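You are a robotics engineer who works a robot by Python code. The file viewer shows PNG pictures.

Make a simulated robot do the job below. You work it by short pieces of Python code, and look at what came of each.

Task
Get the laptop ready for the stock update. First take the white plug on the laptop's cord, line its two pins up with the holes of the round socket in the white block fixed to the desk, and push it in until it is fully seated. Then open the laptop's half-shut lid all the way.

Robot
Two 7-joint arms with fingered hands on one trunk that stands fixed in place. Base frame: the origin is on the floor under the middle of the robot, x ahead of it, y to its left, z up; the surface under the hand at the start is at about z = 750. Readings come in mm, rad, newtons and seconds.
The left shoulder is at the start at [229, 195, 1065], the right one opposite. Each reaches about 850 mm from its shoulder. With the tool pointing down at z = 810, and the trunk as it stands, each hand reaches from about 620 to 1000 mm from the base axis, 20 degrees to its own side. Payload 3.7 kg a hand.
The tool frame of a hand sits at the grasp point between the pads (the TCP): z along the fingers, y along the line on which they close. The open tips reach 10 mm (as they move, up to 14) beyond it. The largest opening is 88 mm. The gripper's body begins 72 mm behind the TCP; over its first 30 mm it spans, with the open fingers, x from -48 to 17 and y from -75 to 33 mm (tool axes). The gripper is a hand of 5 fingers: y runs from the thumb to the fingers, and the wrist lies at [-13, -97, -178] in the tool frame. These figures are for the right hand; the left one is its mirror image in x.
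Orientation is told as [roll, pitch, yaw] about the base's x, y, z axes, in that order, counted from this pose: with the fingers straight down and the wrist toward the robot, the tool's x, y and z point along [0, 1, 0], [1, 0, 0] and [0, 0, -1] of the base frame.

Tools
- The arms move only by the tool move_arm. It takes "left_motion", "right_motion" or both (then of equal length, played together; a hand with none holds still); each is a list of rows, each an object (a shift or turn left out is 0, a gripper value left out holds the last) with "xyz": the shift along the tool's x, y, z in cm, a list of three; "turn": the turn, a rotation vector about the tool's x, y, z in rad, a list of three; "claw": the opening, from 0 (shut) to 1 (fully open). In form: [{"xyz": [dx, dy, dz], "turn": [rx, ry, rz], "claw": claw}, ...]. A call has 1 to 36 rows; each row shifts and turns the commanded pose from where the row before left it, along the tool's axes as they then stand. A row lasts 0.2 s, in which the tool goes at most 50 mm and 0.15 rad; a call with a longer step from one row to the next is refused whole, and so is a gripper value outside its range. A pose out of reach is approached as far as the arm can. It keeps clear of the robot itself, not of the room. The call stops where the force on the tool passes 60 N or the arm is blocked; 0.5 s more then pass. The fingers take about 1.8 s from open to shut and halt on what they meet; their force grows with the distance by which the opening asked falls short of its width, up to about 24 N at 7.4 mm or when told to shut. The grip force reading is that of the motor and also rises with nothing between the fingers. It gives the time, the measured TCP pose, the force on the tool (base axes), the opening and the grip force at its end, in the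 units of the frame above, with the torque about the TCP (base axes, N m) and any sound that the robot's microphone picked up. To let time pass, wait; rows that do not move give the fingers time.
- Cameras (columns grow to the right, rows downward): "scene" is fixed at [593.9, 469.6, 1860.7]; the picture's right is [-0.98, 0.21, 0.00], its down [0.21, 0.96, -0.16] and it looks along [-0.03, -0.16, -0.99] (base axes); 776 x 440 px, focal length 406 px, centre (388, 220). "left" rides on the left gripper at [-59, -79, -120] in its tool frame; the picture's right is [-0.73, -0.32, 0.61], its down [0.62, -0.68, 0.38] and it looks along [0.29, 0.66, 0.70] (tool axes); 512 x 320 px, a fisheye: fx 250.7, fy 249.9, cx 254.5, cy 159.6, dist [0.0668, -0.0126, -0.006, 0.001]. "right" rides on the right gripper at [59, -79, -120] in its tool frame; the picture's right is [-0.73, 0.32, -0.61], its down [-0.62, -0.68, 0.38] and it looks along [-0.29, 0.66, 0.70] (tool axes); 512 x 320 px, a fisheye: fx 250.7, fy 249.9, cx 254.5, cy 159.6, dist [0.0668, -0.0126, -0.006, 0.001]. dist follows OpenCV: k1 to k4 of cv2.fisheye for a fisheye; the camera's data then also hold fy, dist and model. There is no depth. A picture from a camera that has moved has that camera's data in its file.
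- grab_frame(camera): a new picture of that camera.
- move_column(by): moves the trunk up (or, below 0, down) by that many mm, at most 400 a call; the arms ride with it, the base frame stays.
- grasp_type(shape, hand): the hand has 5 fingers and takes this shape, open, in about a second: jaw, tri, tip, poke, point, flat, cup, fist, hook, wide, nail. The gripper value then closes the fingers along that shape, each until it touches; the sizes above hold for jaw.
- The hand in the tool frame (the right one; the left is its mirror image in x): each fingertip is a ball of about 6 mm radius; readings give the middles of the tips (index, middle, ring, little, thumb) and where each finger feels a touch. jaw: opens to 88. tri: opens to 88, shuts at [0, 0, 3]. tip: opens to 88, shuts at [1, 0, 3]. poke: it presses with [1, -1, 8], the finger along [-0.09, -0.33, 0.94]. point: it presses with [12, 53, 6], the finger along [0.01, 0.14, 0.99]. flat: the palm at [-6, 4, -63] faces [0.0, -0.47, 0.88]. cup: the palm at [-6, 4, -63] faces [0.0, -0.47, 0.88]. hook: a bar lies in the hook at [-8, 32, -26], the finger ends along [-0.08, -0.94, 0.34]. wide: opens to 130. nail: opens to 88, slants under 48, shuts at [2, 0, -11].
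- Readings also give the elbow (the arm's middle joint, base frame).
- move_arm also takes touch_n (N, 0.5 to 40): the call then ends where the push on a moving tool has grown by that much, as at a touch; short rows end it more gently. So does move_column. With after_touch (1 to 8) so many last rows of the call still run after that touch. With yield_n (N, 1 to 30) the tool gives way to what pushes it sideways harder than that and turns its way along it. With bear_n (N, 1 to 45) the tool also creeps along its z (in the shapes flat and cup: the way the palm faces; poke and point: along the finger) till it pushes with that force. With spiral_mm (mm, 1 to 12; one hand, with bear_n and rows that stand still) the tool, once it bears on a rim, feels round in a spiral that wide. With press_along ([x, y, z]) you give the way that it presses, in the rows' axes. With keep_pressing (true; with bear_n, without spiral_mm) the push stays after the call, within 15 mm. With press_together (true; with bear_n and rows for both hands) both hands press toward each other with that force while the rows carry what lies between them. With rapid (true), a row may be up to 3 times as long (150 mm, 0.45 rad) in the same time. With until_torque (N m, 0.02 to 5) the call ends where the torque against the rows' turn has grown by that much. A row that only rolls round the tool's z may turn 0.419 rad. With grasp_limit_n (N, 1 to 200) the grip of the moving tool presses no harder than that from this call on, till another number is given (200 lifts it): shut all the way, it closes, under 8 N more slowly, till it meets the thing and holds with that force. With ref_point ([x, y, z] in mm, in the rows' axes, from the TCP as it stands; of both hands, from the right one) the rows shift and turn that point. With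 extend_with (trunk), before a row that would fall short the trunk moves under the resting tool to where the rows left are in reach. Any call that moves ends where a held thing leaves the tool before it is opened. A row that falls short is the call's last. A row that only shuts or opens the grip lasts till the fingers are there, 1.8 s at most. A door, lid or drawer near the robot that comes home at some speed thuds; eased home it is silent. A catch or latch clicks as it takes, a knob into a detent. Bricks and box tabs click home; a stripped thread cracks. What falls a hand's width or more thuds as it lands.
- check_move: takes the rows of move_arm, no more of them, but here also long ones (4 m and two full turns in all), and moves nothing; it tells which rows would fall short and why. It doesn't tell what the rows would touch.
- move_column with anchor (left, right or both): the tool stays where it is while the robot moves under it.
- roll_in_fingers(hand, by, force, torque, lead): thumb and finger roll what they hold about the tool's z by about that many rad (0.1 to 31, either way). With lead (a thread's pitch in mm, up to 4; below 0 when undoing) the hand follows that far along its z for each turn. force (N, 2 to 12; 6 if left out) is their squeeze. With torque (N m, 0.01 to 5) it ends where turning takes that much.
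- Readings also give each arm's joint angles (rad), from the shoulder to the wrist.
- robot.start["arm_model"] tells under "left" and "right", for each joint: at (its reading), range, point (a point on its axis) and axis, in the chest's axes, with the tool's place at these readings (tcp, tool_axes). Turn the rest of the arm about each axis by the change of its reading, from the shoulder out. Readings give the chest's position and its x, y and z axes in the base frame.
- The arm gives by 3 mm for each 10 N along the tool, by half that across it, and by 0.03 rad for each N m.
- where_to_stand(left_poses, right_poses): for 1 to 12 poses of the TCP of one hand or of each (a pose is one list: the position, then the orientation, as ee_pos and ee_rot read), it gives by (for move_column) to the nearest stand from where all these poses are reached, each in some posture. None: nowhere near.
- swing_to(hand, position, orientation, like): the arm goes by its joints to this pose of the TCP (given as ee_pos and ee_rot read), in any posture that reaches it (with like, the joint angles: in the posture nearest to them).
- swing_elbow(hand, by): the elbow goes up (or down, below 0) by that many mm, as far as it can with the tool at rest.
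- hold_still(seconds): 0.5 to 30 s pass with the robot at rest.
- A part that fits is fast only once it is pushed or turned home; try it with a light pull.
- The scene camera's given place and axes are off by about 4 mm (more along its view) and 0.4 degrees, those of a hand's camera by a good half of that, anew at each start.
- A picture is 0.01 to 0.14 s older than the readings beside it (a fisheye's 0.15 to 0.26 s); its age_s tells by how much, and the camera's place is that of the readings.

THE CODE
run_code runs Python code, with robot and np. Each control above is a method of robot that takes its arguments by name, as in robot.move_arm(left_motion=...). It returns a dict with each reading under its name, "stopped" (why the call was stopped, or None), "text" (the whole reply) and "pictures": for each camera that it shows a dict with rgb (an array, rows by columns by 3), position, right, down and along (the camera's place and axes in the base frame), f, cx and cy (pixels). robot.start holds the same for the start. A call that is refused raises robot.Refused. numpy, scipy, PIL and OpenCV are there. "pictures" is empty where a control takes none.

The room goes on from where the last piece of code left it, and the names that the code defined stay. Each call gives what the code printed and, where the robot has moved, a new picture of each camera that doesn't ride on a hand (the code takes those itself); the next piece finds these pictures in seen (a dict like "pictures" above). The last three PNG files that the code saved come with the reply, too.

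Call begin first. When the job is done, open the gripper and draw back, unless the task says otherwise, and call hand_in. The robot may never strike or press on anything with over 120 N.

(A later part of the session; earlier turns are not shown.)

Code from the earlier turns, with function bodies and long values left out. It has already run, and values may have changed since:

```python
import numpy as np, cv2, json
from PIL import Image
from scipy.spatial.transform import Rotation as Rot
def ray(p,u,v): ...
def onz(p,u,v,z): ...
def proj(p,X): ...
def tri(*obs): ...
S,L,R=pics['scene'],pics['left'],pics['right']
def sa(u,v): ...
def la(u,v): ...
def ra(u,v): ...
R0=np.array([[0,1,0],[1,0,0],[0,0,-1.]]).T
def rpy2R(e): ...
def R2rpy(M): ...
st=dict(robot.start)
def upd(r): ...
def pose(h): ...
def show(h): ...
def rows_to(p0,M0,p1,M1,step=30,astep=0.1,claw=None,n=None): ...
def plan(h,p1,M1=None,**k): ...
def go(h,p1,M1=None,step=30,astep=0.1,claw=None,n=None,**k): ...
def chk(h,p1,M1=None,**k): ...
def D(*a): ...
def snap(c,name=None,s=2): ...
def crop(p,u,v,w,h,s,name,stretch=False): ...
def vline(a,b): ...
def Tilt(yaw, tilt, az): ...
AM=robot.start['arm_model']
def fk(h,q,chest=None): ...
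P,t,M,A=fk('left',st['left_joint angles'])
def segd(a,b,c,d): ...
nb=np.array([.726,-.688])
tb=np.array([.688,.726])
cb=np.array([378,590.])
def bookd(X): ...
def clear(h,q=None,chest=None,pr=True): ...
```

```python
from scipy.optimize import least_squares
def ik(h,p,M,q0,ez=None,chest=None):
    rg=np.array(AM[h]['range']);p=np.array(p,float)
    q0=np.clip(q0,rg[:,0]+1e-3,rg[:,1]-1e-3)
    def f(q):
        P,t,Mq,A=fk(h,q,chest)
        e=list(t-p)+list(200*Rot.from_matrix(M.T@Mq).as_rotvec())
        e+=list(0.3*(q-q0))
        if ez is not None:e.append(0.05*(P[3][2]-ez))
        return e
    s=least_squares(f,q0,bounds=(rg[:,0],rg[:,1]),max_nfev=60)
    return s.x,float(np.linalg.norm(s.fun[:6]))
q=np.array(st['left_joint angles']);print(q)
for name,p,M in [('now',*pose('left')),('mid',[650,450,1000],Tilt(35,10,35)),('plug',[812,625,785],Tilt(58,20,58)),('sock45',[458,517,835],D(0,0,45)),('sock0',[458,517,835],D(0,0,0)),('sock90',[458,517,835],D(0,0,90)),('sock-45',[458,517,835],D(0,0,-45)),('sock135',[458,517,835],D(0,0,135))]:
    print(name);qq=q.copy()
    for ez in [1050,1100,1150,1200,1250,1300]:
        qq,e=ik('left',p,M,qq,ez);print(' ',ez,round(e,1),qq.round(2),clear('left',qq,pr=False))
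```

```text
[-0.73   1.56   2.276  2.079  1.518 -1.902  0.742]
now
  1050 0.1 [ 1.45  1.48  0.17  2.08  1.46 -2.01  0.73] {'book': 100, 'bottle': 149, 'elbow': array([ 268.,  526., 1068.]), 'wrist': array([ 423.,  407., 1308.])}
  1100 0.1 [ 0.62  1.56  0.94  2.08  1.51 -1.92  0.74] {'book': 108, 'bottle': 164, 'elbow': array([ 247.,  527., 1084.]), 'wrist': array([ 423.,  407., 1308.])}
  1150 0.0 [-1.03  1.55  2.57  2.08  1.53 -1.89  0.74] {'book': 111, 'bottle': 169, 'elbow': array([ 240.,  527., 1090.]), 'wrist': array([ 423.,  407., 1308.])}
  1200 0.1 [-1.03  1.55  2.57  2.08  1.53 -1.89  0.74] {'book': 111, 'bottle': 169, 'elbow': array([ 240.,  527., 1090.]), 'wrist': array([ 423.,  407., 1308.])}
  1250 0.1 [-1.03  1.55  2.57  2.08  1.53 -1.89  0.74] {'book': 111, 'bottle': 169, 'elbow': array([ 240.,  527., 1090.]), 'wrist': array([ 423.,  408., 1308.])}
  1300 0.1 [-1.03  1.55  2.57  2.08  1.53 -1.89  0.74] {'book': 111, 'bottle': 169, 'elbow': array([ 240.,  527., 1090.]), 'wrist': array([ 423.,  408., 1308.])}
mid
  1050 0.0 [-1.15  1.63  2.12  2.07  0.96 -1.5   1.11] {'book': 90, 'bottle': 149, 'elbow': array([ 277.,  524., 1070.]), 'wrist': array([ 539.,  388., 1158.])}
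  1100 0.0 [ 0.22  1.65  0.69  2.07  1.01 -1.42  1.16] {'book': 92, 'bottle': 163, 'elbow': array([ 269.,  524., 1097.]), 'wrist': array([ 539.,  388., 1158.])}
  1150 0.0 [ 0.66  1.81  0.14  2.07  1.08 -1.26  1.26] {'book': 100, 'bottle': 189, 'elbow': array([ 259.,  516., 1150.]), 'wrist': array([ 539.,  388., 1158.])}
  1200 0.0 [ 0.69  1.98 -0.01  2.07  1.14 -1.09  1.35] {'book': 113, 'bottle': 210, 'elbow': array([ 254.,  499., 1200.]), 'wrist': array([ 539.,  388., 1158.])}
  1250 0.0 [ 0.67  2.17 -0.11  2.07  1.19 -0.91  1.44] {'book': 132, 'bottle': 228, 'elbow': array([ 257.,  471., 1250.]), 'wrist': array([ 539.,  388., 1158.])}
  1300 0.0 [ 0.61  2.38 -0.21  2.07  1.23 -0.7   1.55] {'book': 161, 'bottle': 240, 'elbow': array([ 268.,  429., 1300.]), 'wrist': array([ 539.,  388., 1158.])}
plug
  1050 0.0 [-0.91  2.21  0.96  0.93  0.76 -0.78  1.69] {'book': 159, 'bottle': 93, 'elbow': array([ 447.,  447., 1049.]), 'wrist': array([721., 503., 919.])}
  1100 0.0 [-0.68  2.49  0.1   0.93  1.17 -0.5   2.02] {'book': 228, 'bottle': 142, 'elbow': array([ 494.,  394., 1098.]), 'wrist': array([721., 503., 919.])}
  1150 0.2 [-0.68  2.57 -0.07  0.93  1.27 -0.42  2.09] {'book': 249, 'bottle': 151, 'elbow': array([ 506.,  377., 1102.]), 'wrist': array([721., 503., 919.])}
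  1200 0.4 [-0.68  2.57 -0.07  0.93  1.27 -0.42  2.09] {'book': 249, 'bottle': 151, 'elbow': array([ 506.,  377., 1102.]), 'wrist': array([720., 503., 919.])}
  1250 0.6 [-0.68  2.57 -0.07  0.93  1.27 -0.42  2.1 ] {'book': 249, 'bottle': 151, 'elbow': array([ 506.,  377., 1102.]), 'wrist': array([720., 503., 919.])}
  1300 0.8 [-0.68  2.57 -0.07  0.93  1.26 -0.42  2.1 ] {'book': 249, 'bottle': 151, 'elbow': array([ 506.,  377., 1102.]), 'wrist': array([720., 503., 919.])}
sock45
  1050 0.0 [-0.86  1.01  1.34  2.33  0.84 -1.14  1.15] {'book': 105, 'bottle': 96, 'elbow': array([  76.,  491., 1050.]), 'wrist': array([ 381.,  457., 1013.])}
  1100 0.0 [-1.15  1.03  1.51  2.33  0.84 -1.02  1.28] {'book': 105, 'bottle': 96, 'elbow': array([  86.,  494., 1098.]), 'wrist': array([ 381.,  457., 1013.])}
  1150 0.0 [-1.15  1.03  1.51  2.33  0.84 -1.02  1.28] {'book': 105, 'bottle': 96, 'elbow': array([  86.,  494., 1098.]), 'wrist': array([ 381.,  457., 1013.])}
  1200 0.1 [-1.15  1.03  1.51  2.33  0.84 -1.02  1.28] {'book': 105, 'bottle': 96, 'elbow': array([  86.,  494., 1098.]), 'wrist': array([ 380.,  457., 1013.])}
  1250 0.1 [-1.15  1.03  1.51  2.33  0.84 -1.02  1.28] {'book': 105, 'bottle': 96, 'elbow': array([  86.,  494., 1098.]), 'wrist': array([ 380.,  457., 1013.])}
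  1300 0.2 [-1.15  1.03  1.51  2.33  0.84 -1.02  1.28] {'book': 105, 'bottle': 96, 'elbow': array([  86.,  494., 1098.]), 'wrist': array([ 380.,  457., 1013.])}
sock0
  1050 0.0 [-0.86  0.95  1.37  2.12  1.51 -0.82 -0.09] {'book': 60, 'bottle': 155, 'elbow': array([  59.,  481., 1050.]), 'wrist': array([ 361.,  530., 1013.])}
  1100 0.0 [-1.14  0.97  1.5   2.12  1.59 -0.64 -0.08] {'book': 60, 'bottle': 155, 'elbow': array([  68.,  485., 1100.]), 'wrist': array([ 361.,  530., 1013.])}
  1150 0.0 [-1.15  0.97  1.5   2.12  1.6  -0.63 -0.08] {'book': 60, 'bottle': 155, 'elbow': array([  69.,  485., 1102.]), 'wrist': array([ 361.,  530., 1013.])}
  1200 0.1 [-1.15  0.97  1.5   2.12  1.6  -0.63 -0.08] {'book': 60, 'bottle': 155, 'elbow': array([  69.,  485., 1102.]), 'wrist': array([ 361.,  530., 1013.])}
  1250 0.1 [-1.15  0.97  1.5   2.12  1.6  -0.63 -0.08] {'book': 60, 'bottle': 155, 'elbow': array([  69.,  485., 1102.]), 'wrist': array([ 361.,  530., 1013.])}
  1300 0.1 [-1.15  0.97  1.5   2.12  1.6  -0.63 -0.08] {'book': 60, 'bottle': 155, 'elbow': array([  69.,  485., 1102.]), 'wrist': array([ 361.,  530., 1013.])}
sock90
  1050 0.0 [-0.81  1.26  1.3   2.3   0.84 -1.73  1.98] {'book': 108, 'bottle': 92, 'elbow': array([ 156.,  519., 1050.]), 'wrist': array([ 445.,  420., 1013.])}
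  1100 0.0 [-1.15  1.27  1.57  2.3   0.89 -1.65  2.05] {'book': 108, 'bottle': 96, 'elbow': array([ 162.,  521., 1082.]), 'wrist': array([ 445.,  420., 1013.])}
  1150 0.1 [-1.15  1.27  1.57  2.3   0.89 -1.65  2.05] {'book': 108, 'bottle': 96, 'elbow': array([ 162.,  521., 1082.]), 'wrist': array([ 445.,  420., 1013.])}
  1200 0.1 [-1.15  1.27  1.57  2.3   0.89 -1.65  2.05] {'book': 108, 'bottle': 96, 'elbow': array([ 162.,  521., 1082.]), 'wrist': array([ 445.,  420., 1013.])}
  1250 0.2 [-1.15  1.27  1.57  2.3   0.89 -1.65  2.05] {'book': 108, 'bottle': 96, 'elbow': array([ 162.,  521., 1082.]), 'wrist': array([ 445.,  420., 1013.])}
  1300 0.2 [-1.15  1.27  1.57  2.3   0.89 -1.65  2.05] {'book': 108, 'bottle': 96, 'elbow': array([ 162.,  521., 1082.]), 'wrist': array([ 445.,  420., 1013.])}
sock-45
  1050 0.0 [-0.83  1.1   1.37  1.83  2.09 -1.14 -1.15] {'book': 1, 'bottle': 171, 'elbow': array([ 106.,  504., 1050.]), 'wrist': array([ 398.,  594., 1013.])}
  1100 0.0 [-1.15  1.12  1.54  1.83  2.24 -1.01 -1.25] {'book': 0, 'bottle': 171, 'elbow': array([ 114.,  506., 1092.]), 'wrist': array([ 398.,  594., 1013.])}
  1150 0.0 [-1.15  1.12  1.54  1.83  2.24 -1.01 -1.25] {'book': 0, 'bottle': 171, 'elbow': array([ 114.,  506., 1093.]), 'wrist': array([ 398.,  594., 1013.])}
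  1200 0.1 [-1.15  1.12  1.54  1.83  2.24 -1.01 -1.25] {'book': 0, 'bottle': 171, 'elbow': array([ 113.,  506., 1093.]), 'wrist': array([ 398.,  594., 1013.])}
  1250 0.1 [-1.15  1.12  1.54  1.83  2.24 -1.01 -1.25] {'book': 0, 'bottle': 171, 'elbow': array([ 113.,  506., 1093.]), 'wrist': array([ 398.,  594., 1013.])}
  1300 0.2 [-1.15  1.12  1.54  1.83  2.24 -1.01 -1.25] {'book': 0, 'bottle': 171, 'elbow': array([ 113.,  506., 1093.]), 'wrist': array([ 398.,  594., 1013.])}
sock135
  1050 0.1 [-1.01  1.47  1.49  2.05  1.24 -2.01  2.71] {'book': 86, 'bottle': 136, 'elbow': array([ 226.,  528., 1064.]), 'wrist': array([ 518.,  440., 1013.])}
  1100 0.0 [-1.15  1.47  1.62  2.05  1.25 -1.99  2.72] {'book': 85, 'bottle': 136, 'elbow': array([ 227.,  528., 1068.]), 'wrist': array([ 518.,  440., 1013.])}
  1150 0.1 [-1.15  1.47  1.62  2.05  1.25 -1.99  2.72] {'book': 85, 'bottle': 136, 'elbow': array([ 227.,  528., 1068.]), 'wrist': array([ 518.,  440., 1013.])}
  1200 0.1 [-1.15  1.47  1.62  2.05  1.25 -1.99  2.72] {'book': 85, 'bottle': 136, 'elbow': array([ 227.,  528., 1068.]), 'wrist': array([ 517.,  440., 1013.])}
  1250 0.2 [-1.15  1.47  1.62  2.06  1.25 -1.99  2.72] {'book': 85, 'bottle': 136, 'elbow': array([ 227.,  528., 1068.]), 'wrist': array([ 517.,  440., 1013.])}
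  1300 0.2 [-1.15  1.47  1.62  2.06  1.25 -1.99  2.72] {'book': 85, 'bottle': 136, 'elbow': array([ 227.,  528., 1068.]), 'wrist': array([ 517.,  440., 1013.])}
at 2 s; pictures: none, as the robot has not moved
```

```python
def sim(h,q0,q1,n=8):
    for s in np.linspace(0,1,n+1):
        qq=q0+(q1-q0)*s;P,t,M,A=fk(h,qq);print('  ',round(s,2),clear(h,qq,pr=False),t.round())
qv,e=ik('left',[640,430,1020],Tilt(35,10,35),np.array([0.67,2.17,-0.11,2.07,1.19,-0.91,1.44]),1260);print(qv.round(2),e)
sim('left',np.array(st['left_joint angles']),qv)
for name,p,M in [('sock45',[458,517,835],D(0,0,45)),('sock90',[458,517,835],D(0,0,90)),('sock135',[458,517,835],D(0,0,135)),('sock45t',[458,517,835],Tilt(45,20,45))]:
    print(name);qq=qv.copy()
    for ez in [1350,1300,1250,1200,1150,1100]:
        qq,e=ik('left',p,M,qq,ez);print(' ',ez,round(e,1),qq.round(2),clear('left',qq,pr=False))
```

```text
[ 0.71  2.2  -0.08  2.12  1.25 -0.96  1.44] 5.534233021543839e-05
   0.0 {'book': 110, 'bottle': 167, 'elbow': array([ 244.,  527., 1088.]), 'wrist': array([ 424.,  406., 1308.])} [ 520.  427. 1131.]
   0.12 {'book': 101, 'bottle': 159, 'elbow': array([ 272.,  524., 1095.]), 'wrist': array([ 465.,  382., 1289.])} [ 565.  394. 1113.]
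   0.25 {'book': 101, 'bottle': 157, 'elbow': array([ 294.,  519., 1109.]), 'wrist': array([ 498.,  352., 1271.])} [ 601.  360. 1096.]
   0.38 {'book': 102, 'bottle': 162, 'elbow': array([ 310.,  511., 1131.]), 'wrist': array([ 523.,  324., 1253.])} [ 628.  333. 1080.]
   0.5 {'book': 106, 'bottle': 173, 'elbow': array([ 317.,  503., 1156.]), 'wrist': array([ 540.,  304., 1234.])} [ 648.  317. 1062.]
   0.62 {'book': 115, 'bottle': 187, 'elbow': array([ 315.,  494., 1185.]), 'wrist': array([ 551.,  297., 1215.])} [ 660.  319. 1046.]
   0.75 {'book': 128, 'bottle': 203, 'elbow': array([ 303.,  484., 1213.]), 'wrist': array([ 553.,  305., 1199.])} [ 664.  339. 1032.]
   0.88 {'book': 140, 'bottle': 218, 'elbow': array([ 280.,  475., 1239.]), 'wrist': array([ 547.,  329., 1186.])} [ 658.  378. 1024.]
   1.0 {'book': 145, 'bottle': 232, 'elbow': array([ 248.,  465., 1260.]), 'wrist': array([ 529.,  368., 1178.])} [ 640.  430. 1020.]
sock45
  1350 0.1 [ 0.39  2.53 -0.94  2.33 -0.17 -0.47  3.  ] {'book': 105, 'bottle': 96, 'elbow': array([ 314.,  406., 1310.]), 'wrist': array([ 381.,  457., 1013.])}
  1300 0.0 [ 0.54  2.44 -0.96  2.33  0.09 -0.46  2.65] {'book': 105, 'bottle': 96, 'elbow': array([ 273.,  427., 1301.]), 'wrist': array([ 381.,  457., 1013.])}
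  1250 0.0 [ 0.97  2.25 -1.08  2.33  0.58 -0.59  1.94] {'book': 105, 'bottle': 96, 'elbow': array([ 184.,  469., 1250.]), 'wrist': array([ 381.,  457., 1013.])}
  1200 0.0 [ 1.31  2.16 -1.24  2.33  0.74 -0.74  1.63] {'book': 105, 'bottle': 96, 'elbow': array([ 137.,  486., 1200.]), 'wrist': array([ 381.,  457., 1013.])}
  1150 0.0 [ 1.65  2.12 -1.43  2.33  0.81 -0.88  1.43] {'book': 105, 'bottle': 96, 'elbow': array([ 107.,  493., 1150.]), 'wrist': array([ 381.,  457., 1013.])}
  1100 0.0 [ 1.98  2.11 -1.62  2.33  0.84 -1.02  1.28] {'book': 105, 'bottle': 96, 'elbow': array([  87.,  494., 1100.]), 'wrist': array([ 381.,  457., 1013.])}
sock90
  1350 0.1 [ 0.27  2.57 -0.66  2.3   1.04 -0.66  2.74] {'book': 108, 'bottle': 106, 'elbow': array([ 353.,  391., 1306.]), 'wrist': array([ 445.,  420., 1013.])}
  1300 0.0 [ 0.33  2.5  -0.65  2.3   1.06 -0.74  2.67] {'book': 108, 'bottle': 106, 'elbow': array([ 333.,  408., 1300.]), 'wrist': array([ 445.,  420., 1013.])}
  1250 0.0 [ 0.64  2.22 -0.68  2.3   1.07 -1.08  2.44] {'book': 108, 'bottle': 106, 'elbow': array([ 255.,  471., 1250.]), 'wrist': array([ 445.,  420., 1013.])}
  1200 0.0 [ 0.93  2.05 -0.8   2.3   1.03 -1.28  2.31] {'book': 108, 'bottle': 106, 'elbow': array([ 213.,  499., 1200.]), 'wrist': array([ 445.,  420., 1013.])}
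  1150 0.0 [ 1.29  1.93 -1.03  2.3   0.98 -1.45  2.2 ] {'book': 108, 'bottle': 103, 'elbow': array([ 186.,  514., 1150.]), 'wrist': array([ 445.,  420., 1013.])}
  1100 0.0 [ 1.78  1.87 -1.41  2.3   0.92 -1.6   2.09] {'book': 108, 'bottle': 98, 'elbow': array([ 167.,  520., 1100.]), 'wrist': array([ 445.,  420., 1013.])}
sock135
  1350 0.1 [ 0.13  2.57 -0.5   2.05  1.92 -0.89  2.7 ] {'book': 108, 'bottle': 159, 'elbow': array([ 387.,  387., 1288.]), 'wrist': array([ 518.,  440., 1013.])}
  1300 0.0 [ 0.13  2.57 -0.5   2.05  1.92 -0.89  2.7 ] {'book': 108, 'bottle': 159, 'elbow': array([ 387.,  387., 1288.]), 'wrist': array([ 518.,  440., 1013.])}
  1250 0.0 [ 0.33  2.27 -0.4   2.05  1.68 -1.23  2.79] {'book': 108, 'bottle': 159, 'elbow': array([ 321.,  457., 1250.]), 'wrist': array([ 518.,  440., 1013.])}
  1200 0.0 [ 0.5   2.04 -0.38  2.05  1.54 -1.5   2.81] {'book': 96, 'bottle': 159, 'elbow': array([ 279.,  496., 1200.]), 'wrist': array([ 518.,  440., 1013.])}
  1150 0.0 [ 0.7   1.86 -0.44  2.05  1.43 -1.7   2.79] {'book': 86, 'bottle': 153, 'elbow': array([ 252.,  516., 1150.]), 'wrist': array([ 518.,  440., 1013.])}
  1100 0.0 [ 1.15  1.72 -0.76  2.05  1.32 -1.88  2.75] {'book': 85, 'bottle': 143, 'elbow': array([ 235.,  526., 1100.]), 'wrist': array([ 518.,  440., 1013.])}
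sock45t
  1350 0.2 [ 0.32  2.4  -0.97  2.47 -0.28 -1.08  3.  ] {'book': 107, 'bottle': 46, 'elbow': array([ 320.,  436., 1277.]), 'wrist': array([342., 419., 969.])}
  1300 0.1 [ 0.32  2.4  -0.97  2.47 -0.28 -1.08  3.  ] {'book': 107, 'bottle': 46, 'elbow': array([ 320.,  436., 1276.]), 'wrist': array([342., 419., 969.])}
  1250 0.0 [ 0.74  2.24 -1.13  2.47 -0.17 -1.01  2.61] {'book': 107, 'bottle': 46, 'elbow': array([ 227.,  472., 1250.]), 'wrist': array([342., 418., 969.])}
  1200 0.0 [ 1.22  2.14 -1.39  2.47 -0.04 -0.97  2.24] {'book': 107, 'bottle': 46, 'elbow': array([ 150.,  489., 1200.]), 'wrist': array([342., 418., 969.])}
  1150 0.0 [ 1.62  2.13 -1.63  2.47  0.06 -0.98  1.96] {'book': 107, 'bottle': 46, 'elbow': array([ 103.,  491., 1150.]), 'wrist': array([342., 418., 969.])}
  1100 0.0 [ 1.96  2.16 -1.83  2.47  0.14 -1.    1.72] {'book': 107, 'bottle': 46, 'elbow': array([  71.,  486., 1100.]), 'wrist': array([342., 418., 969.])}
at 2 s; pictures: none, as the robot has not moved
```

```python
def swing(h,p,M,like=None):
    k={} if like is None else {'like':[float(x) for x in like]}
    r=upd(robot.swing_to(hand=h,position=[float(x) for x in p],orientation=[float(x) for x in R2rpy(M)],**k));show(h);print(st[h+'_joint angles']);clear(h);return r
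r=swing('left',[640,430,1020],Tilt(35,10,35),qv)
print(r['text'])
L1=snap('left','l.png')
```

```text
left t 4.4 stopped stopped (right hand): the arm was blocked (forearm on the robot's body); the commanded pose is now the measured one pos [615.1, 343.2, 1090.8] rot [-2.8 -1.3 15.7] F [0.3, 0.6, -0.8] T [-0.01, -0.01, -0.01] gap 87.6 gf 0.1 elbow [306.2, 516.6, 1119.3]
[-0.552, 1.768, 1.759, 2.087, 1.396, -1.623, 0.956]
{'book': 101, 'bottle': 165, 'elbow': array([ 304.,  515., 1120.]), 'wrist': array([ 511.,  337., 1264.])}
t: 4.4
left_ee_pos: [615.1, 343.2, 1090.8]
left_ee_rot: [-0.049, -0.023, 0.274]
left_ft_force: [0.3, 0.6, -0.8]
left_wrist_torque: [-0.01, -0.01, -0.01]
left_finger_gap: 87.6
left_finger_force: 0.1
left_shape: jaw
left_fingertips: [[-5.5, 49.1, 1.3], [9.2, 50.2, 3.2], [23.2, 49.2, 0.2], [35.9, 48.4, -16.7], [-0.4, -50.4, 0.1]]
left_joint angles: [-0.552, 1.768, 1.759, 2.087, 1.396, -1.623, 0.956]
left_elbow: [306.2, 516.6, 1119.3]
right_ee_pos: [484.1, 49.2, 1174.7]
right_ee_rot: [-0.001, -0.002, 0.004]
right_ft_force: [0.5, -0.5, -0.3]
right_wrist_torque: [-0.02, 0.0, -0.02]
right_finger_gap: 87.6
right_finger_force: 0.0
right_shape: jaw
right_fingertips: [[5.2, 49.4, 1.6], [-9.4, 50.4, 2.9], [-23.0, 50.1, 0.0], [-35.9, 48.4, -15.5], [0.4, -50.1, 1.1]]
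right_joint angles: [2.742, 0.211, -1.103, 2.002, -1.464, 2.014, -1.349]
right_elbow: [496.6, -236.6, 1264.0]
the right forearm leant on something, up to 4 N
trunk travel left (down, up): [-109.0, 307.0]
chest position: [203.3, -0.9, 1089.0]
chest axes: [[0.8152, 0.0002, -0.5792], [0.0, 1.0, 0.0004], [0.5792, -0.0003, 0.8152]]
stops so far: 1
stopped (right hand): the arm was blocked (forearm on the robot's body); the commanded pose is now the measured one
at 4 s; pictures: scene, l.png
```

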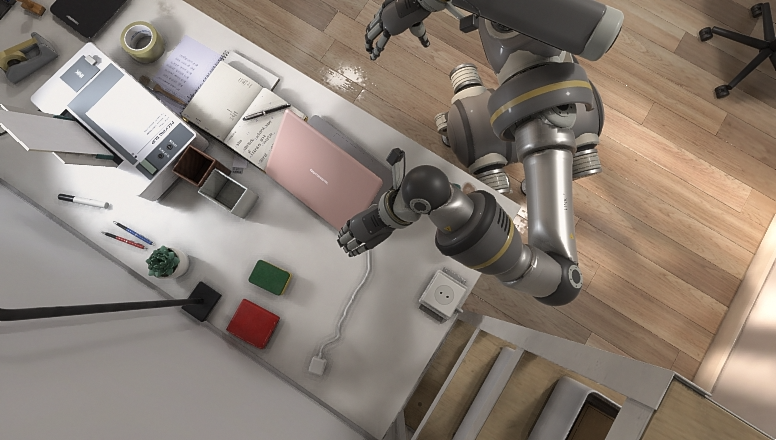

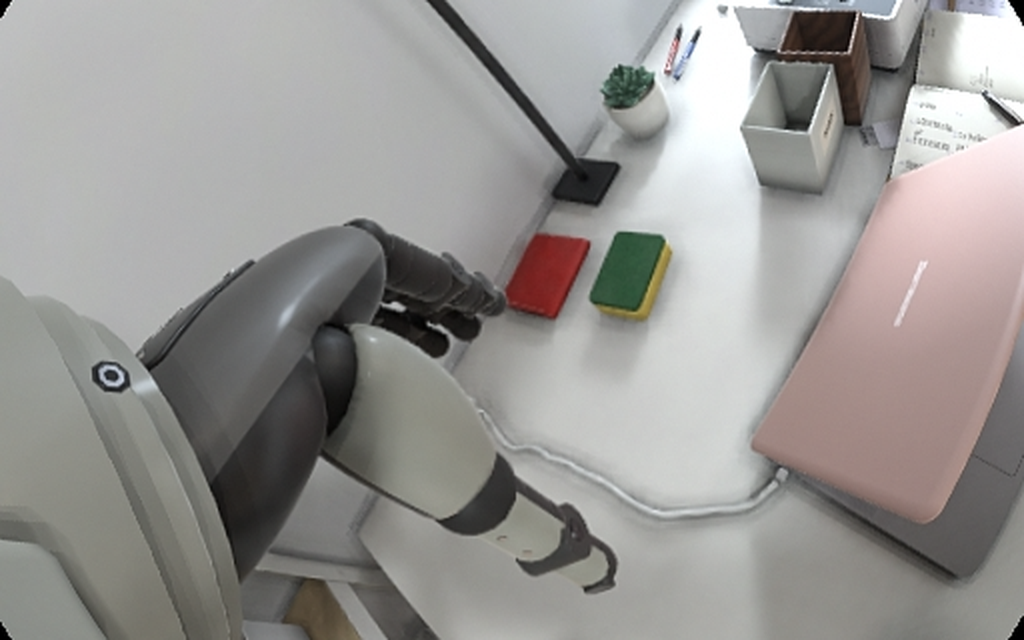

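```python
P,t,M,A=fk('right',st['right_joint angles']);print(P.round(),t.round())
chk('right',[640,-150,1130],D(0,0,0))
r=go('right',[560,-20,1160],D(0,0,0));print(r['text'][-400:])
r=go('right',[640,-150,1130],D(0,0,0));print(r['text'])
P,t,M,A=fk('right',st['right_joint angles']);print(P.round(),t.round())
```

```text
[[ 220. -126. 1077.]
 [ 220. -196. 1077.]
 [ 303. -217. 1129.]
 [ 494. -239. 1263.]
 [ 475. -148. 1305.]
 [ 387.   36. 1351.]
 [ 420.   36. 1308.]] [ 484.   49. 1174.]
every row is in reach
right fingertips at the last pose, as now bent (base frame): [[690.0, -145.0, 1126.0], [691.0, -159.0, 1125.0], [691.0, -173.0, 1128.0], [689.0, -186.0, 1144.0], [591.0, -149.0, 1127.0]]
right t 5.7 stopped None pos [560.5, -19.2, 1160.0] rot [-0.1  0.1  0.2] F [-0.8, -0.9, 0.1] T [0.03, -0.02, -0.01] gap 87.6 gf 0.0 elbow [490.7, -317.9, 1225.8]
-35.9, 48.4, -15.5], [0.4, -50.1, 1.1]]
right_joint angles: [2.683, 0.464, -1.178, 2.018, -1.567, 1.92, -1.618]
right_elbow: [490.7, -317.9, 1225.8]
right joints allow a turn about the tool's z of: [0.524, -1.396]
trunk travel left (down, up): [-97.0, 318.0]
chest position: [205.9, -0.7, 1085.4]
chest axes: [[0.8076, -0.0001, -0.5898], [0.0, 1.0, -0.0002], [0.5898, 0.0001, 0.8076]]
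stops so far: 1
right t 7.5 stopped None pos [641.6, -150.0, 1126.3] rot [ 0.1 -0.1 -0.4] F [0.1, 0.4, -0.4] T [-0.02, 0.02, 0.03] gap 87.8 gf 0.0 elbow [460.6, -418.5, 1152.7]
t: 7.5
left_ee_pos: [614.1, 346.6, 1088.7]
left_ee_rot: [-0.048, -0.02, 0.277]
left_ft_force: [-0.7, 0.2, 0.4]
left_wrist_torque: [0.04, 0.02, 0.01]
left_finger_gap: 87.6
left_finger_force: 0.1
left_shape: jaw
left_fingertips: [[-5.5, 49.1, 1.3], [9.2, 50.2, 3.2], [23.2, 49.2, 0.2], [35.9, 48.4, -16.7], [-0.4, -50.4, 0.1]]
left_joint angles: [-0.564, 1.77, 1.852, 2.089, 1.412, -1.672, 0.949]
left_elbow: [313.3, 514.0, 1108.7]
right_ee_pos: [641.6, -150.0, 1126.3]
right_ee_rot: [0.001, -0.001, -0.007]
right_ft_force: [0.1, 0.4, -0.4]
right_wrist_torque: [-0.02, 0.02, 0.03]
right_finger_gap: 87.8
right_finger_force: 0.0
right_shape: jaw
right_fingertips: [[5.2, 49.4, 1.6], [-9.4, 50.4, 2.9], [-23.0, 50.1, 0.0], [-35.9, 48.4, -15.5], [0.4, -50.1, 1.1]]
right_joint angles: [2.532, 0.813, -1.157, 1.997, -1.717, 1.815, -2.018]
right_elbow: [460.6, -418.5, 1152.7]
right joints allow a turn about the tool's z of: [0.873, -0.873]
trunk travel left (down, up): [-94.0, 322.0]
chest position: [211.9, -0.9, 1078.5]
chest axes: [[0.7947, -0.0001, -0.607], [0.0001, 1.0, -0.0001], [0.607, 0.0001, 0.7947]]
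stops so far: 1
[[ 228. -126. 1066.]
 [ 228. -196. 1066.]
 [ 293. -268. 1087.]
 [ 461. -419. 1153.]
 [ 504. -345. 1210.]
 [ 545. -162. 1304.]
 [ 578. -163. 1260.]] [ 642. -150. 1126.]
at 7 s; pictures: scene
```

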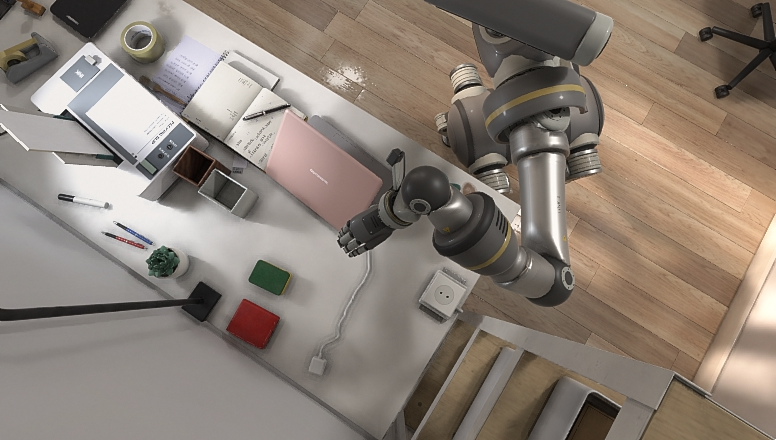

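```python
r=upd(robot.swing_elbow(hand='left',by=130));show('left');print(st['left_joint angles']);clear('left');print(r['text'][-330:])
```

```text
left t 10.1 stopped None pos [615.3, 345.4, 1087.3] rot [-2.8 -1.1 15.9] F [1.3, -0.4, -0.8] T [0.01, 0.01, 0.03] gap 87.6 gf 0.1 elbow [239.0, 481.5, 1239.1]
[0.77, 2.087, 0.239, 2.089, 1.693, -1.138, 0.96]
{'book': 146, 'bottle': 222, 'elbow': array([ 240.,  481., 1237.]), 'wrist': array([ 512.,  339., 1263.])}
35.9, 48.4, -15.5], [0.4, -50.1, 1.1]]
right_joint angles: [2.55, 0.815, -1.166, 1.997, -1.71, 1.813, -2.014]
right_elbow: [460.6, -418.5, 1152.7]
trunk travel left (down, up): [-94.0, 322.0]
chest position: [214.2, 0.4, 1076.4]
chest axes: [[0.7909, -0.0001, -0.612], [0.0, 1.0, -0.0002], [0.612, 0.0002, 0.7909]]
stops so far: 1
at 10 s; pictures: scene
```

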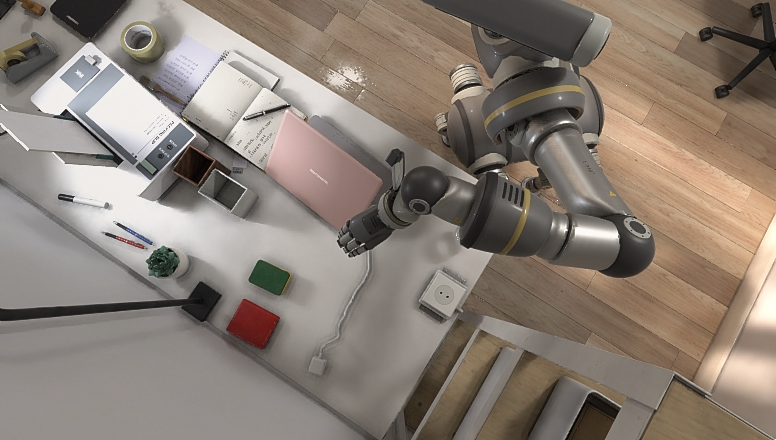

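```python
p0,M0=pose('left');Lc=snap('left')
camT={'left':dict(pos=M0.T@(Lc['position']-p0),right=M0.T@Lc['right'],down=M0.T@Lc['down'],along=M0.T@Lc['along'])}
def vcam(p,M,h='left'):
    c=camT[h];d={k:v for k,v in Lc.items() if k!='rgb'}
    d.update(position=np.array(p)+M@c['pos'],right=M@c['right'],down=M@c['down'],along=M@c['along']);return d
print(proj(vcam([680,540,900],D(0,0,58)),[812,625,770]))
go('left',[640,420,1030],D(0,0,35));print(st['left_joint angles']);clear('left')
go('left',[660,480,960],D(0,0,48));print(st['left_joint angles']);clear('left')
L1=snap('left','l.png')
```

```text
[319.84526832 113.91625565]
left t 11.4 stopped None pos [640.6, 420.0, 1032.2] rot [-0.1 -0.1 35.2] F [-0.3, 0.6, 0.2] T [-0.01, 0.01, -0.02] gap 87.6 gf 0.0 elbow [262.8, 477.9, 1238.3]
[0.627, 2.115, 0.119, 1.995, 1.494, -1.134, 1.223]
{'book': 130, 'bottle': 220, 'elbow': array([ 265.,  478., 1239.]), 'wrist': array([ 554.,  375., 1208.])}
left t 12.8 stopped None pos [658.9, 479.7, 956.6] rot [-0.2  0.2 47.6] F [-0.2, -0.2, -0.3] T [0.03, 0.0, 0.02] gap 87.6 gf 0.2 elbow [294.2, 485.2, 1219.5]
[0.417, 2.084, 0.063, 1.881, 1.332, -1.061, 1.429]
{'book': 109, 'bottle': 210, 'elbow': array([ 295.,  485., 1221.]), 'wrist': array([ 584.,  419., 1136.])}
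at 13 s; pictures: scene, l.png
```

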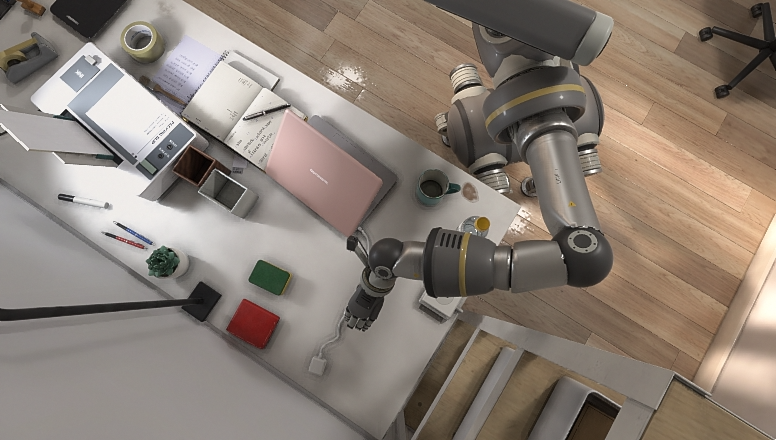

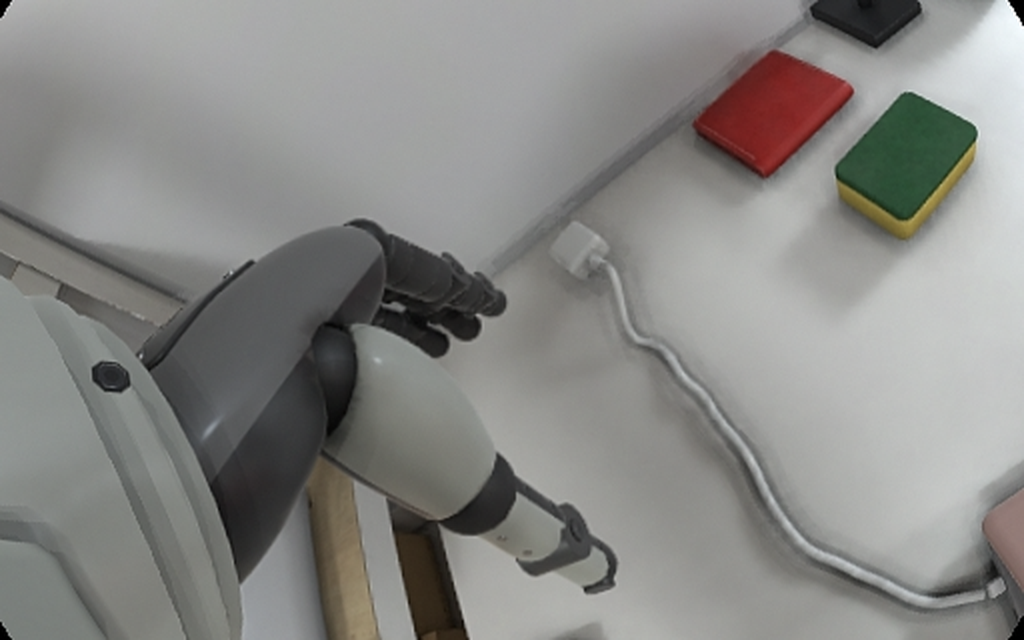

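```python
r=upd(robot.swing_elbow(hand='left',by=40));clear('left')
print(proj(vcam([725,590,840],Tilt(55,10,55)),[812,625,770]))
chk('left',[725,590,840],Tilt(55,10,55))
go('left',[695,535,895],Tilt(52,5,55));print(st['left_joint angles']);clear('left')
go('left',[725,590,840],Tilt(55,10,55));print(st['left_joint angles']);clear('left')
L2=snap('left','l.png')
u,v=proj(L2,[812,625,770]);c2=crop(L2,int(u),int(v),110,110,8,'a.png',True)
```

```text
{'book': 130, 'bottle': 223, 'elbow': array([ 305.,  458., 1257.]), 'wrist': array([ 586.,  417., 1136.])}
[326.14320703 143.08378671]
every row is in reach
left fingertips at the last pose, as now bent (base frame): [[756.0, 628.0, 850.0], [745.0, 637.0, 849.0], [733.0, 644.0, 852.0], [720.0, 648.0, 867.0], [696.0, 550.0, 833.0]]
left t 15.0 stopped None pos [693.4, 538.0, 898.4] rot [ 0.5 -5.1 52. ] F [-0.3, -0.1, 0.0] T [0.01, -0.01, 0.03] gap 87.6 gf 0.0 elbow [353.6, 462.7, 1225.6]
[0.147, 2.211, -0.009, 1.702, 1.211, -0.799, 1.644]
{'book': 123, 'bottle': 203, 'elbow': array([ 352.,  462., 1225.]), 'wrist': array([ 618.,  455., 1067.])}
left t 16.1 stopped None pos [725.7, 588.1, 840.3] rot [-0.1 -9.9 55.2] F [0.3, -0.5, 0.7] T [0.02, 0.01, -0.03] gap 87.6 gf 0.1 elbow [391.4, 462.5, 1177.2]
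[-0.159, 2.197, 0.103, 1.478, 1.051, -0.703, 1.803]
{'book': 127, 'bottle': 176, 'elbow': array([ 394.,  462., 1179.]), 'wrist': array([ 644.,  491., 1000.])}
a.png origin 269 89 scale 8
at 16 s; pictures: scene, l.png, a.png
```

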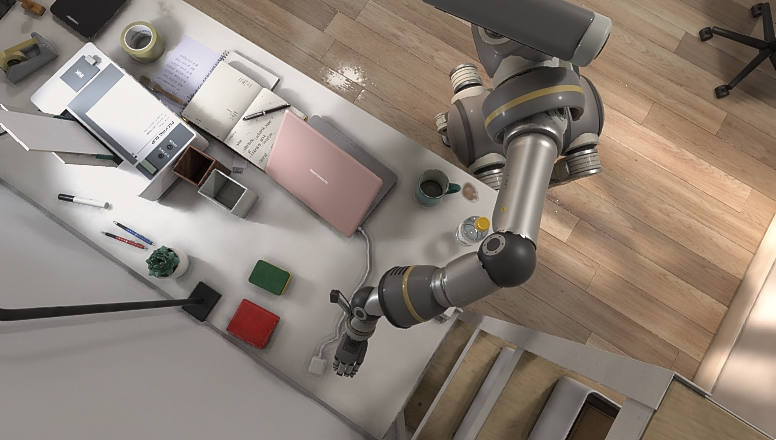

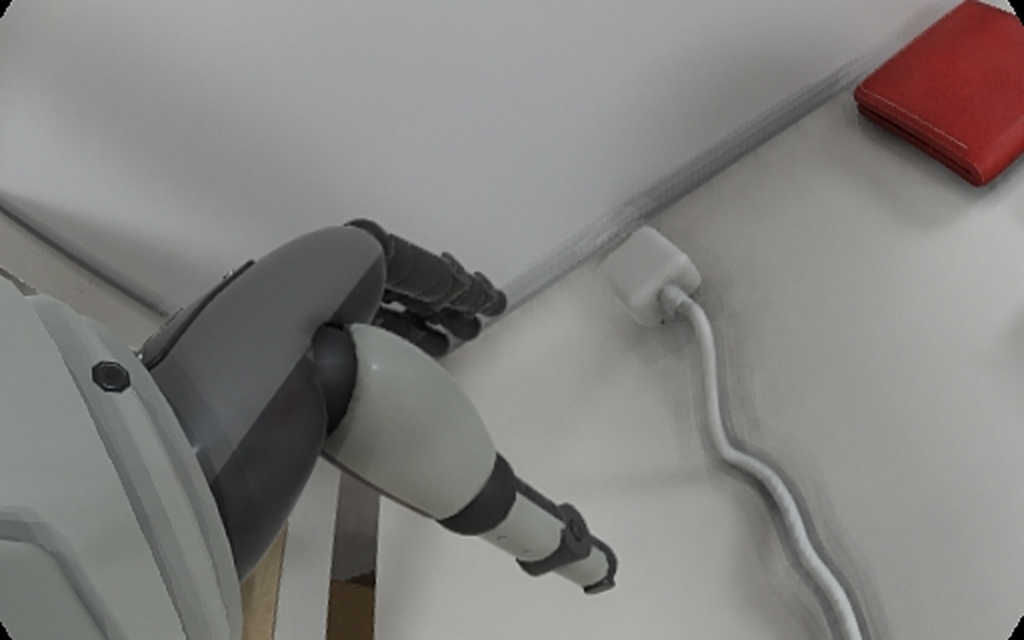

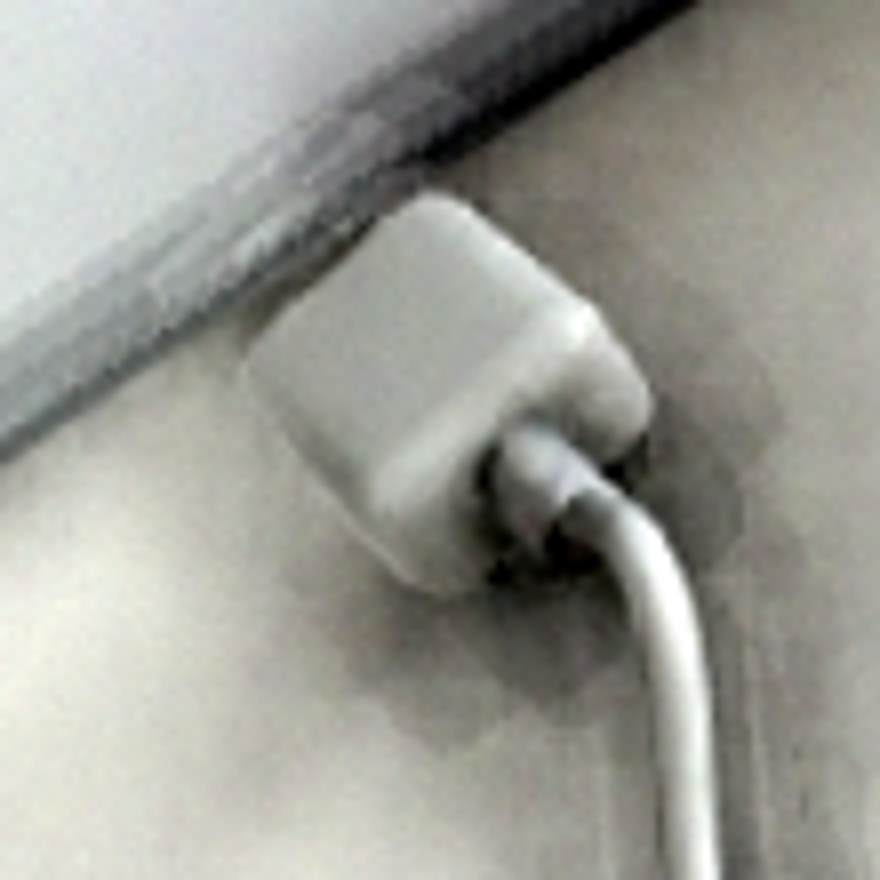

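```python
u,v=proj(L1,[812,625,770]);c1=crop(L1,int(u),int(v),70,70,12,'a.png',True)
q=np.array(st['left_joint angles'])
for p,M in [([715,570,830],Tilt(55,35,55)),([715,570,830],Tilt(55,45,55)),([790,530,830],Tilt(95,35,95)),([700,640,830],Tilt(20,35,20)),([780,540,830],Tilt(90,20,90))]:
    qq,e=ik('left',p,M,q,1250);c=vcam(p,M);print(round(e,1),qq.round(2),clear('left',qq,pr=False),c['position'].round(),proj(c,[812,625,770]).round())
```

```text
a.png origin 255 93 scale 12
0.1 [-0.31  2.57 -0.22  1.73  0.46 -0.99  2.87] {'book': 230, 'bottle': 195, 'elbow': array([ 473.,  381., 1197.]), 'wrist': array([601., 429., 920.])} [685. 425. 883.] [341. 166.]
0.2 [-0.41  2.57 -0.18  1.72  0.4  -1.22  2.94] {'book': 236, 'bottle': 184, 'elbow': array([ 485.,  380., 1174.]), 'wrist': array([593., 418., 887.])} [681. 419. 858.] [353. 182.]
1.2 [-0.83  2.57  0.72  0.92  1.   -1.58  2.16] {'book': 271, 'bottle': 139, 'elbow': array([ 521.,  359., 1068.]), 'wrist': array([792., 348., 921.])} [861. 400. 883.] [329. 180.]
0.7 [ 0.01  1.93 -0.24  1.48 -0.84 -0.51  3.  ] {'book': 38, 'bottle': 167, 'elbow': array([ 319.,  509., 1135.]), 'wrist': array([525., 589., 920.])} [592. 538. 883.] [345. 164.]
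0.5 [-0.58  2.57  0.34  1.08  1.39 -1.23  2.14] {'book': 258, 'bottle': 167, 'elbow': array([ 508.,  367., 1131.]), 'wrist': array([767., 388., 964.])} [839. 422. 916.] [315. 160.]
at 16 s; pictures: a.png
```

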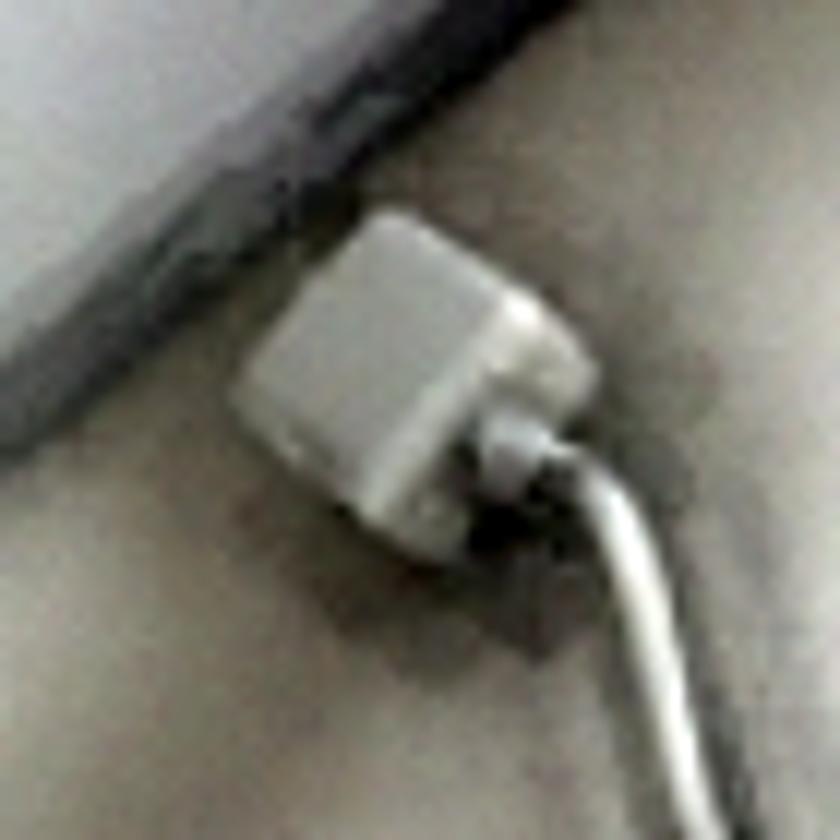

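```python
chk('left',[775,565,835],Tilt(82,35,82))
go('left',[750,575,845],Tilt(68,22,68));print(st['left_joint angles']);clear('left')
go('left',[775,565,835],Tilt(82,35,82));print(st['left_joint angles']);clear('left')
L3=snap('left','l.png')
u,v=proj(L3,[812,625,770]);c3=crop(L3,int(u),int(v),110,110,8,'a.png',True)
```

```text
every row is in reach
left fingertips at the last pose, as now bent (base frame): [[786.0, 605.0, 861.0], [772.0, 608.0, 861.0], [758.0, 608.0, 863.0], [744.0, 599.0, 875.0], [770.0, 524.0, 805.0]]
left t 17.3 stopped None pos [749.5, 574.2, 845.4] rot [  0.1 -22.2  68.4] F [0.3, 0.8, 0.5] T [-0.01, 0.02, -0.02] gap 87.6 gf 0.0 elbow [442.1, 429.4, 1170.6]
[-0.335, 2.342, 0.206, 1.452, 0.935, -1.005, 2.178]
{'book': 173, 'bottle': 172, 'elbow': array([ 442.,  430., 1171.]), 'wrist': array([680., 434., 973.])}
left t 18.6 stopped None pos [775.2, 565.0, 835.0] rot [  0.1 -34.8  81.5] F [0.9, 0.2, 0.0] T [0.0, -0.01, 0.02] gap 87.6 gf 0.0 elbow [485.7, 404.2, 1106.8]
[-0.663, 2.417, 0.543, 1.21, 0.86, -1.386, 2.231]
{'book': 215, 'bottle': 141, 'elbow': array([ 486.,  404., 1106.]), 'wrist': array([736., 388., 926.])}
a.png origin 280 142 scale 8
at 19 s; pictures: scene, l.png, a.png
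```

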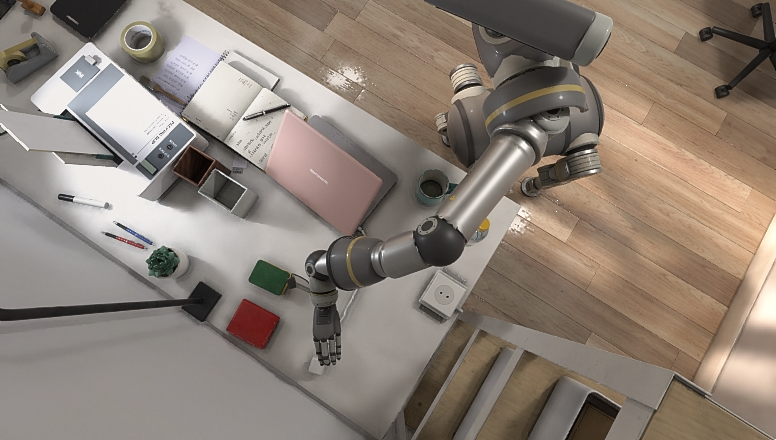

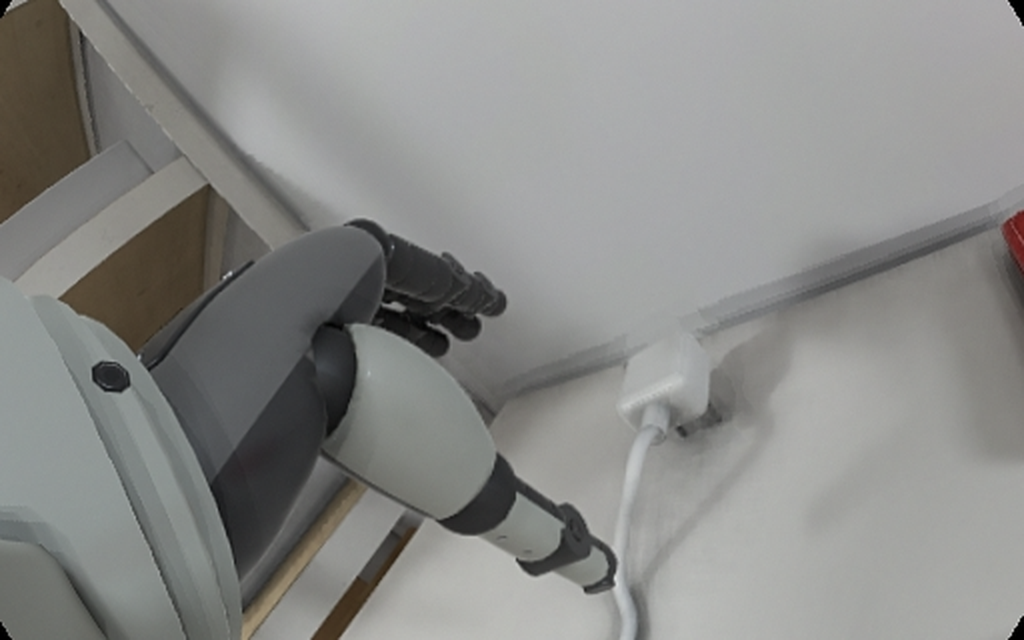

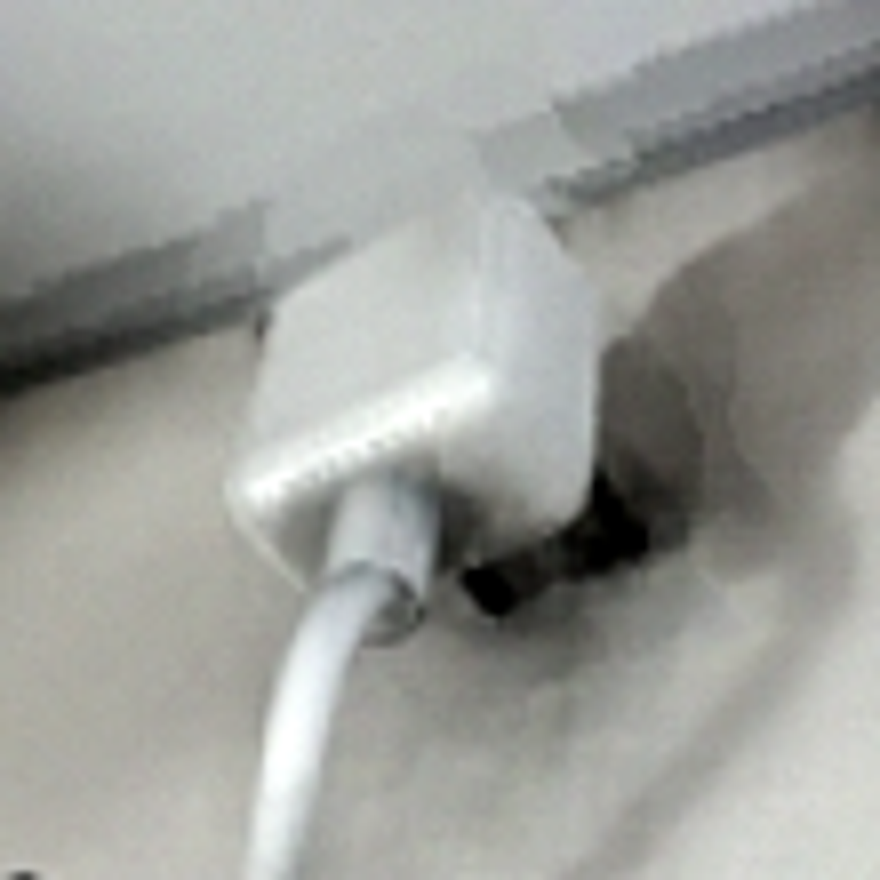

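```python
cs=lambda x,y:(S,285+(x+.5)/12-.5,330+(y+.5)/12-.5)
NL=tri(c3(235,485),c2(375,505),c1(375,515),cs(478,375));print('NL',NL)
NR=tri(c3(485,375),c2(580,310),c1(520,300),cs(345,328));print('NR',NR)
FR=tri(c3(490,185),c2(432,190),c1(385,205),cs(290,485));print('FR',FR)
FL=tri(c3(275,295),c2(240,365),c1(230,400),cs(440,540));print('FL',FL)
print('BNR',tri(c3(590,510),c2(655,410),c1(600,375)))
print('BNL',tri(c3(315,595),c2(440,600),c1(445,565)))
print('pins',onz(*c3(497,608),751),onz(*c3(632,548),751))
print('pinL',tri(c3(497,608),c2(500,575)))
print('boot end',tri(c3(378,600),c2(580,520),c1(545,470)))
for nm,ob in [('hand only NL',(c3(235,485),c2(375,505),c1(375,515))),('NR',(c3(485,375),c2(580,310),c1(520,300))),('FR',(c3(490,185),c2(432,190),c1(385,205))),('FL',(c3(275,295),c2(240,365),c1(230,400)))]: print(nm,tri(*ob))
```

```text
NL (array([791.8, 615.7, 788.4]), [0.8, 2.3, 1.6, 1.4])
NR (array([819.3, 599.8, 789.6]), [1.7, 1.6, 2.3, 3.4])
FR (array([835.1, 627.8, 790.5]), [1.0, 1.4, 1.7, 2.6])
FL (array([807.5, 646. , 788.9]), [1.0, 2.7, 0.3, 3.3])
BNR (array([820.1, 598.9, 769.9]), [1.9, 0.6, 1.3])
BNL (array([790.8, 614.2, 772.7]), [0.0, 0.3, 0.3])
pins [804.1423992  621.39746193 751.        ] [820.2241416  612.92003516 751.        ]
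pinL (array([804.7, 624.8, 749.8]), [1.2, 1.2])
boot end (array([798.9, 593.9, 781.8]), [2.2, 0.5, 1.9])
hand only NL (array([792.4, 615.9, 788.2]), [0.3, 1.9, 2.1])
NR (array([820.9, 600.6, 788.8]), [1.8, 0.8, 1.7])
FR (array([835.7, 626.9, 791. ]), [1.4, 0.4, 1.1])
FL (array([808.6, 645.7, 789.1]), [0.1, 1.6, 1.5])
at 19 s; pictures: none, as the robot has not moved
```

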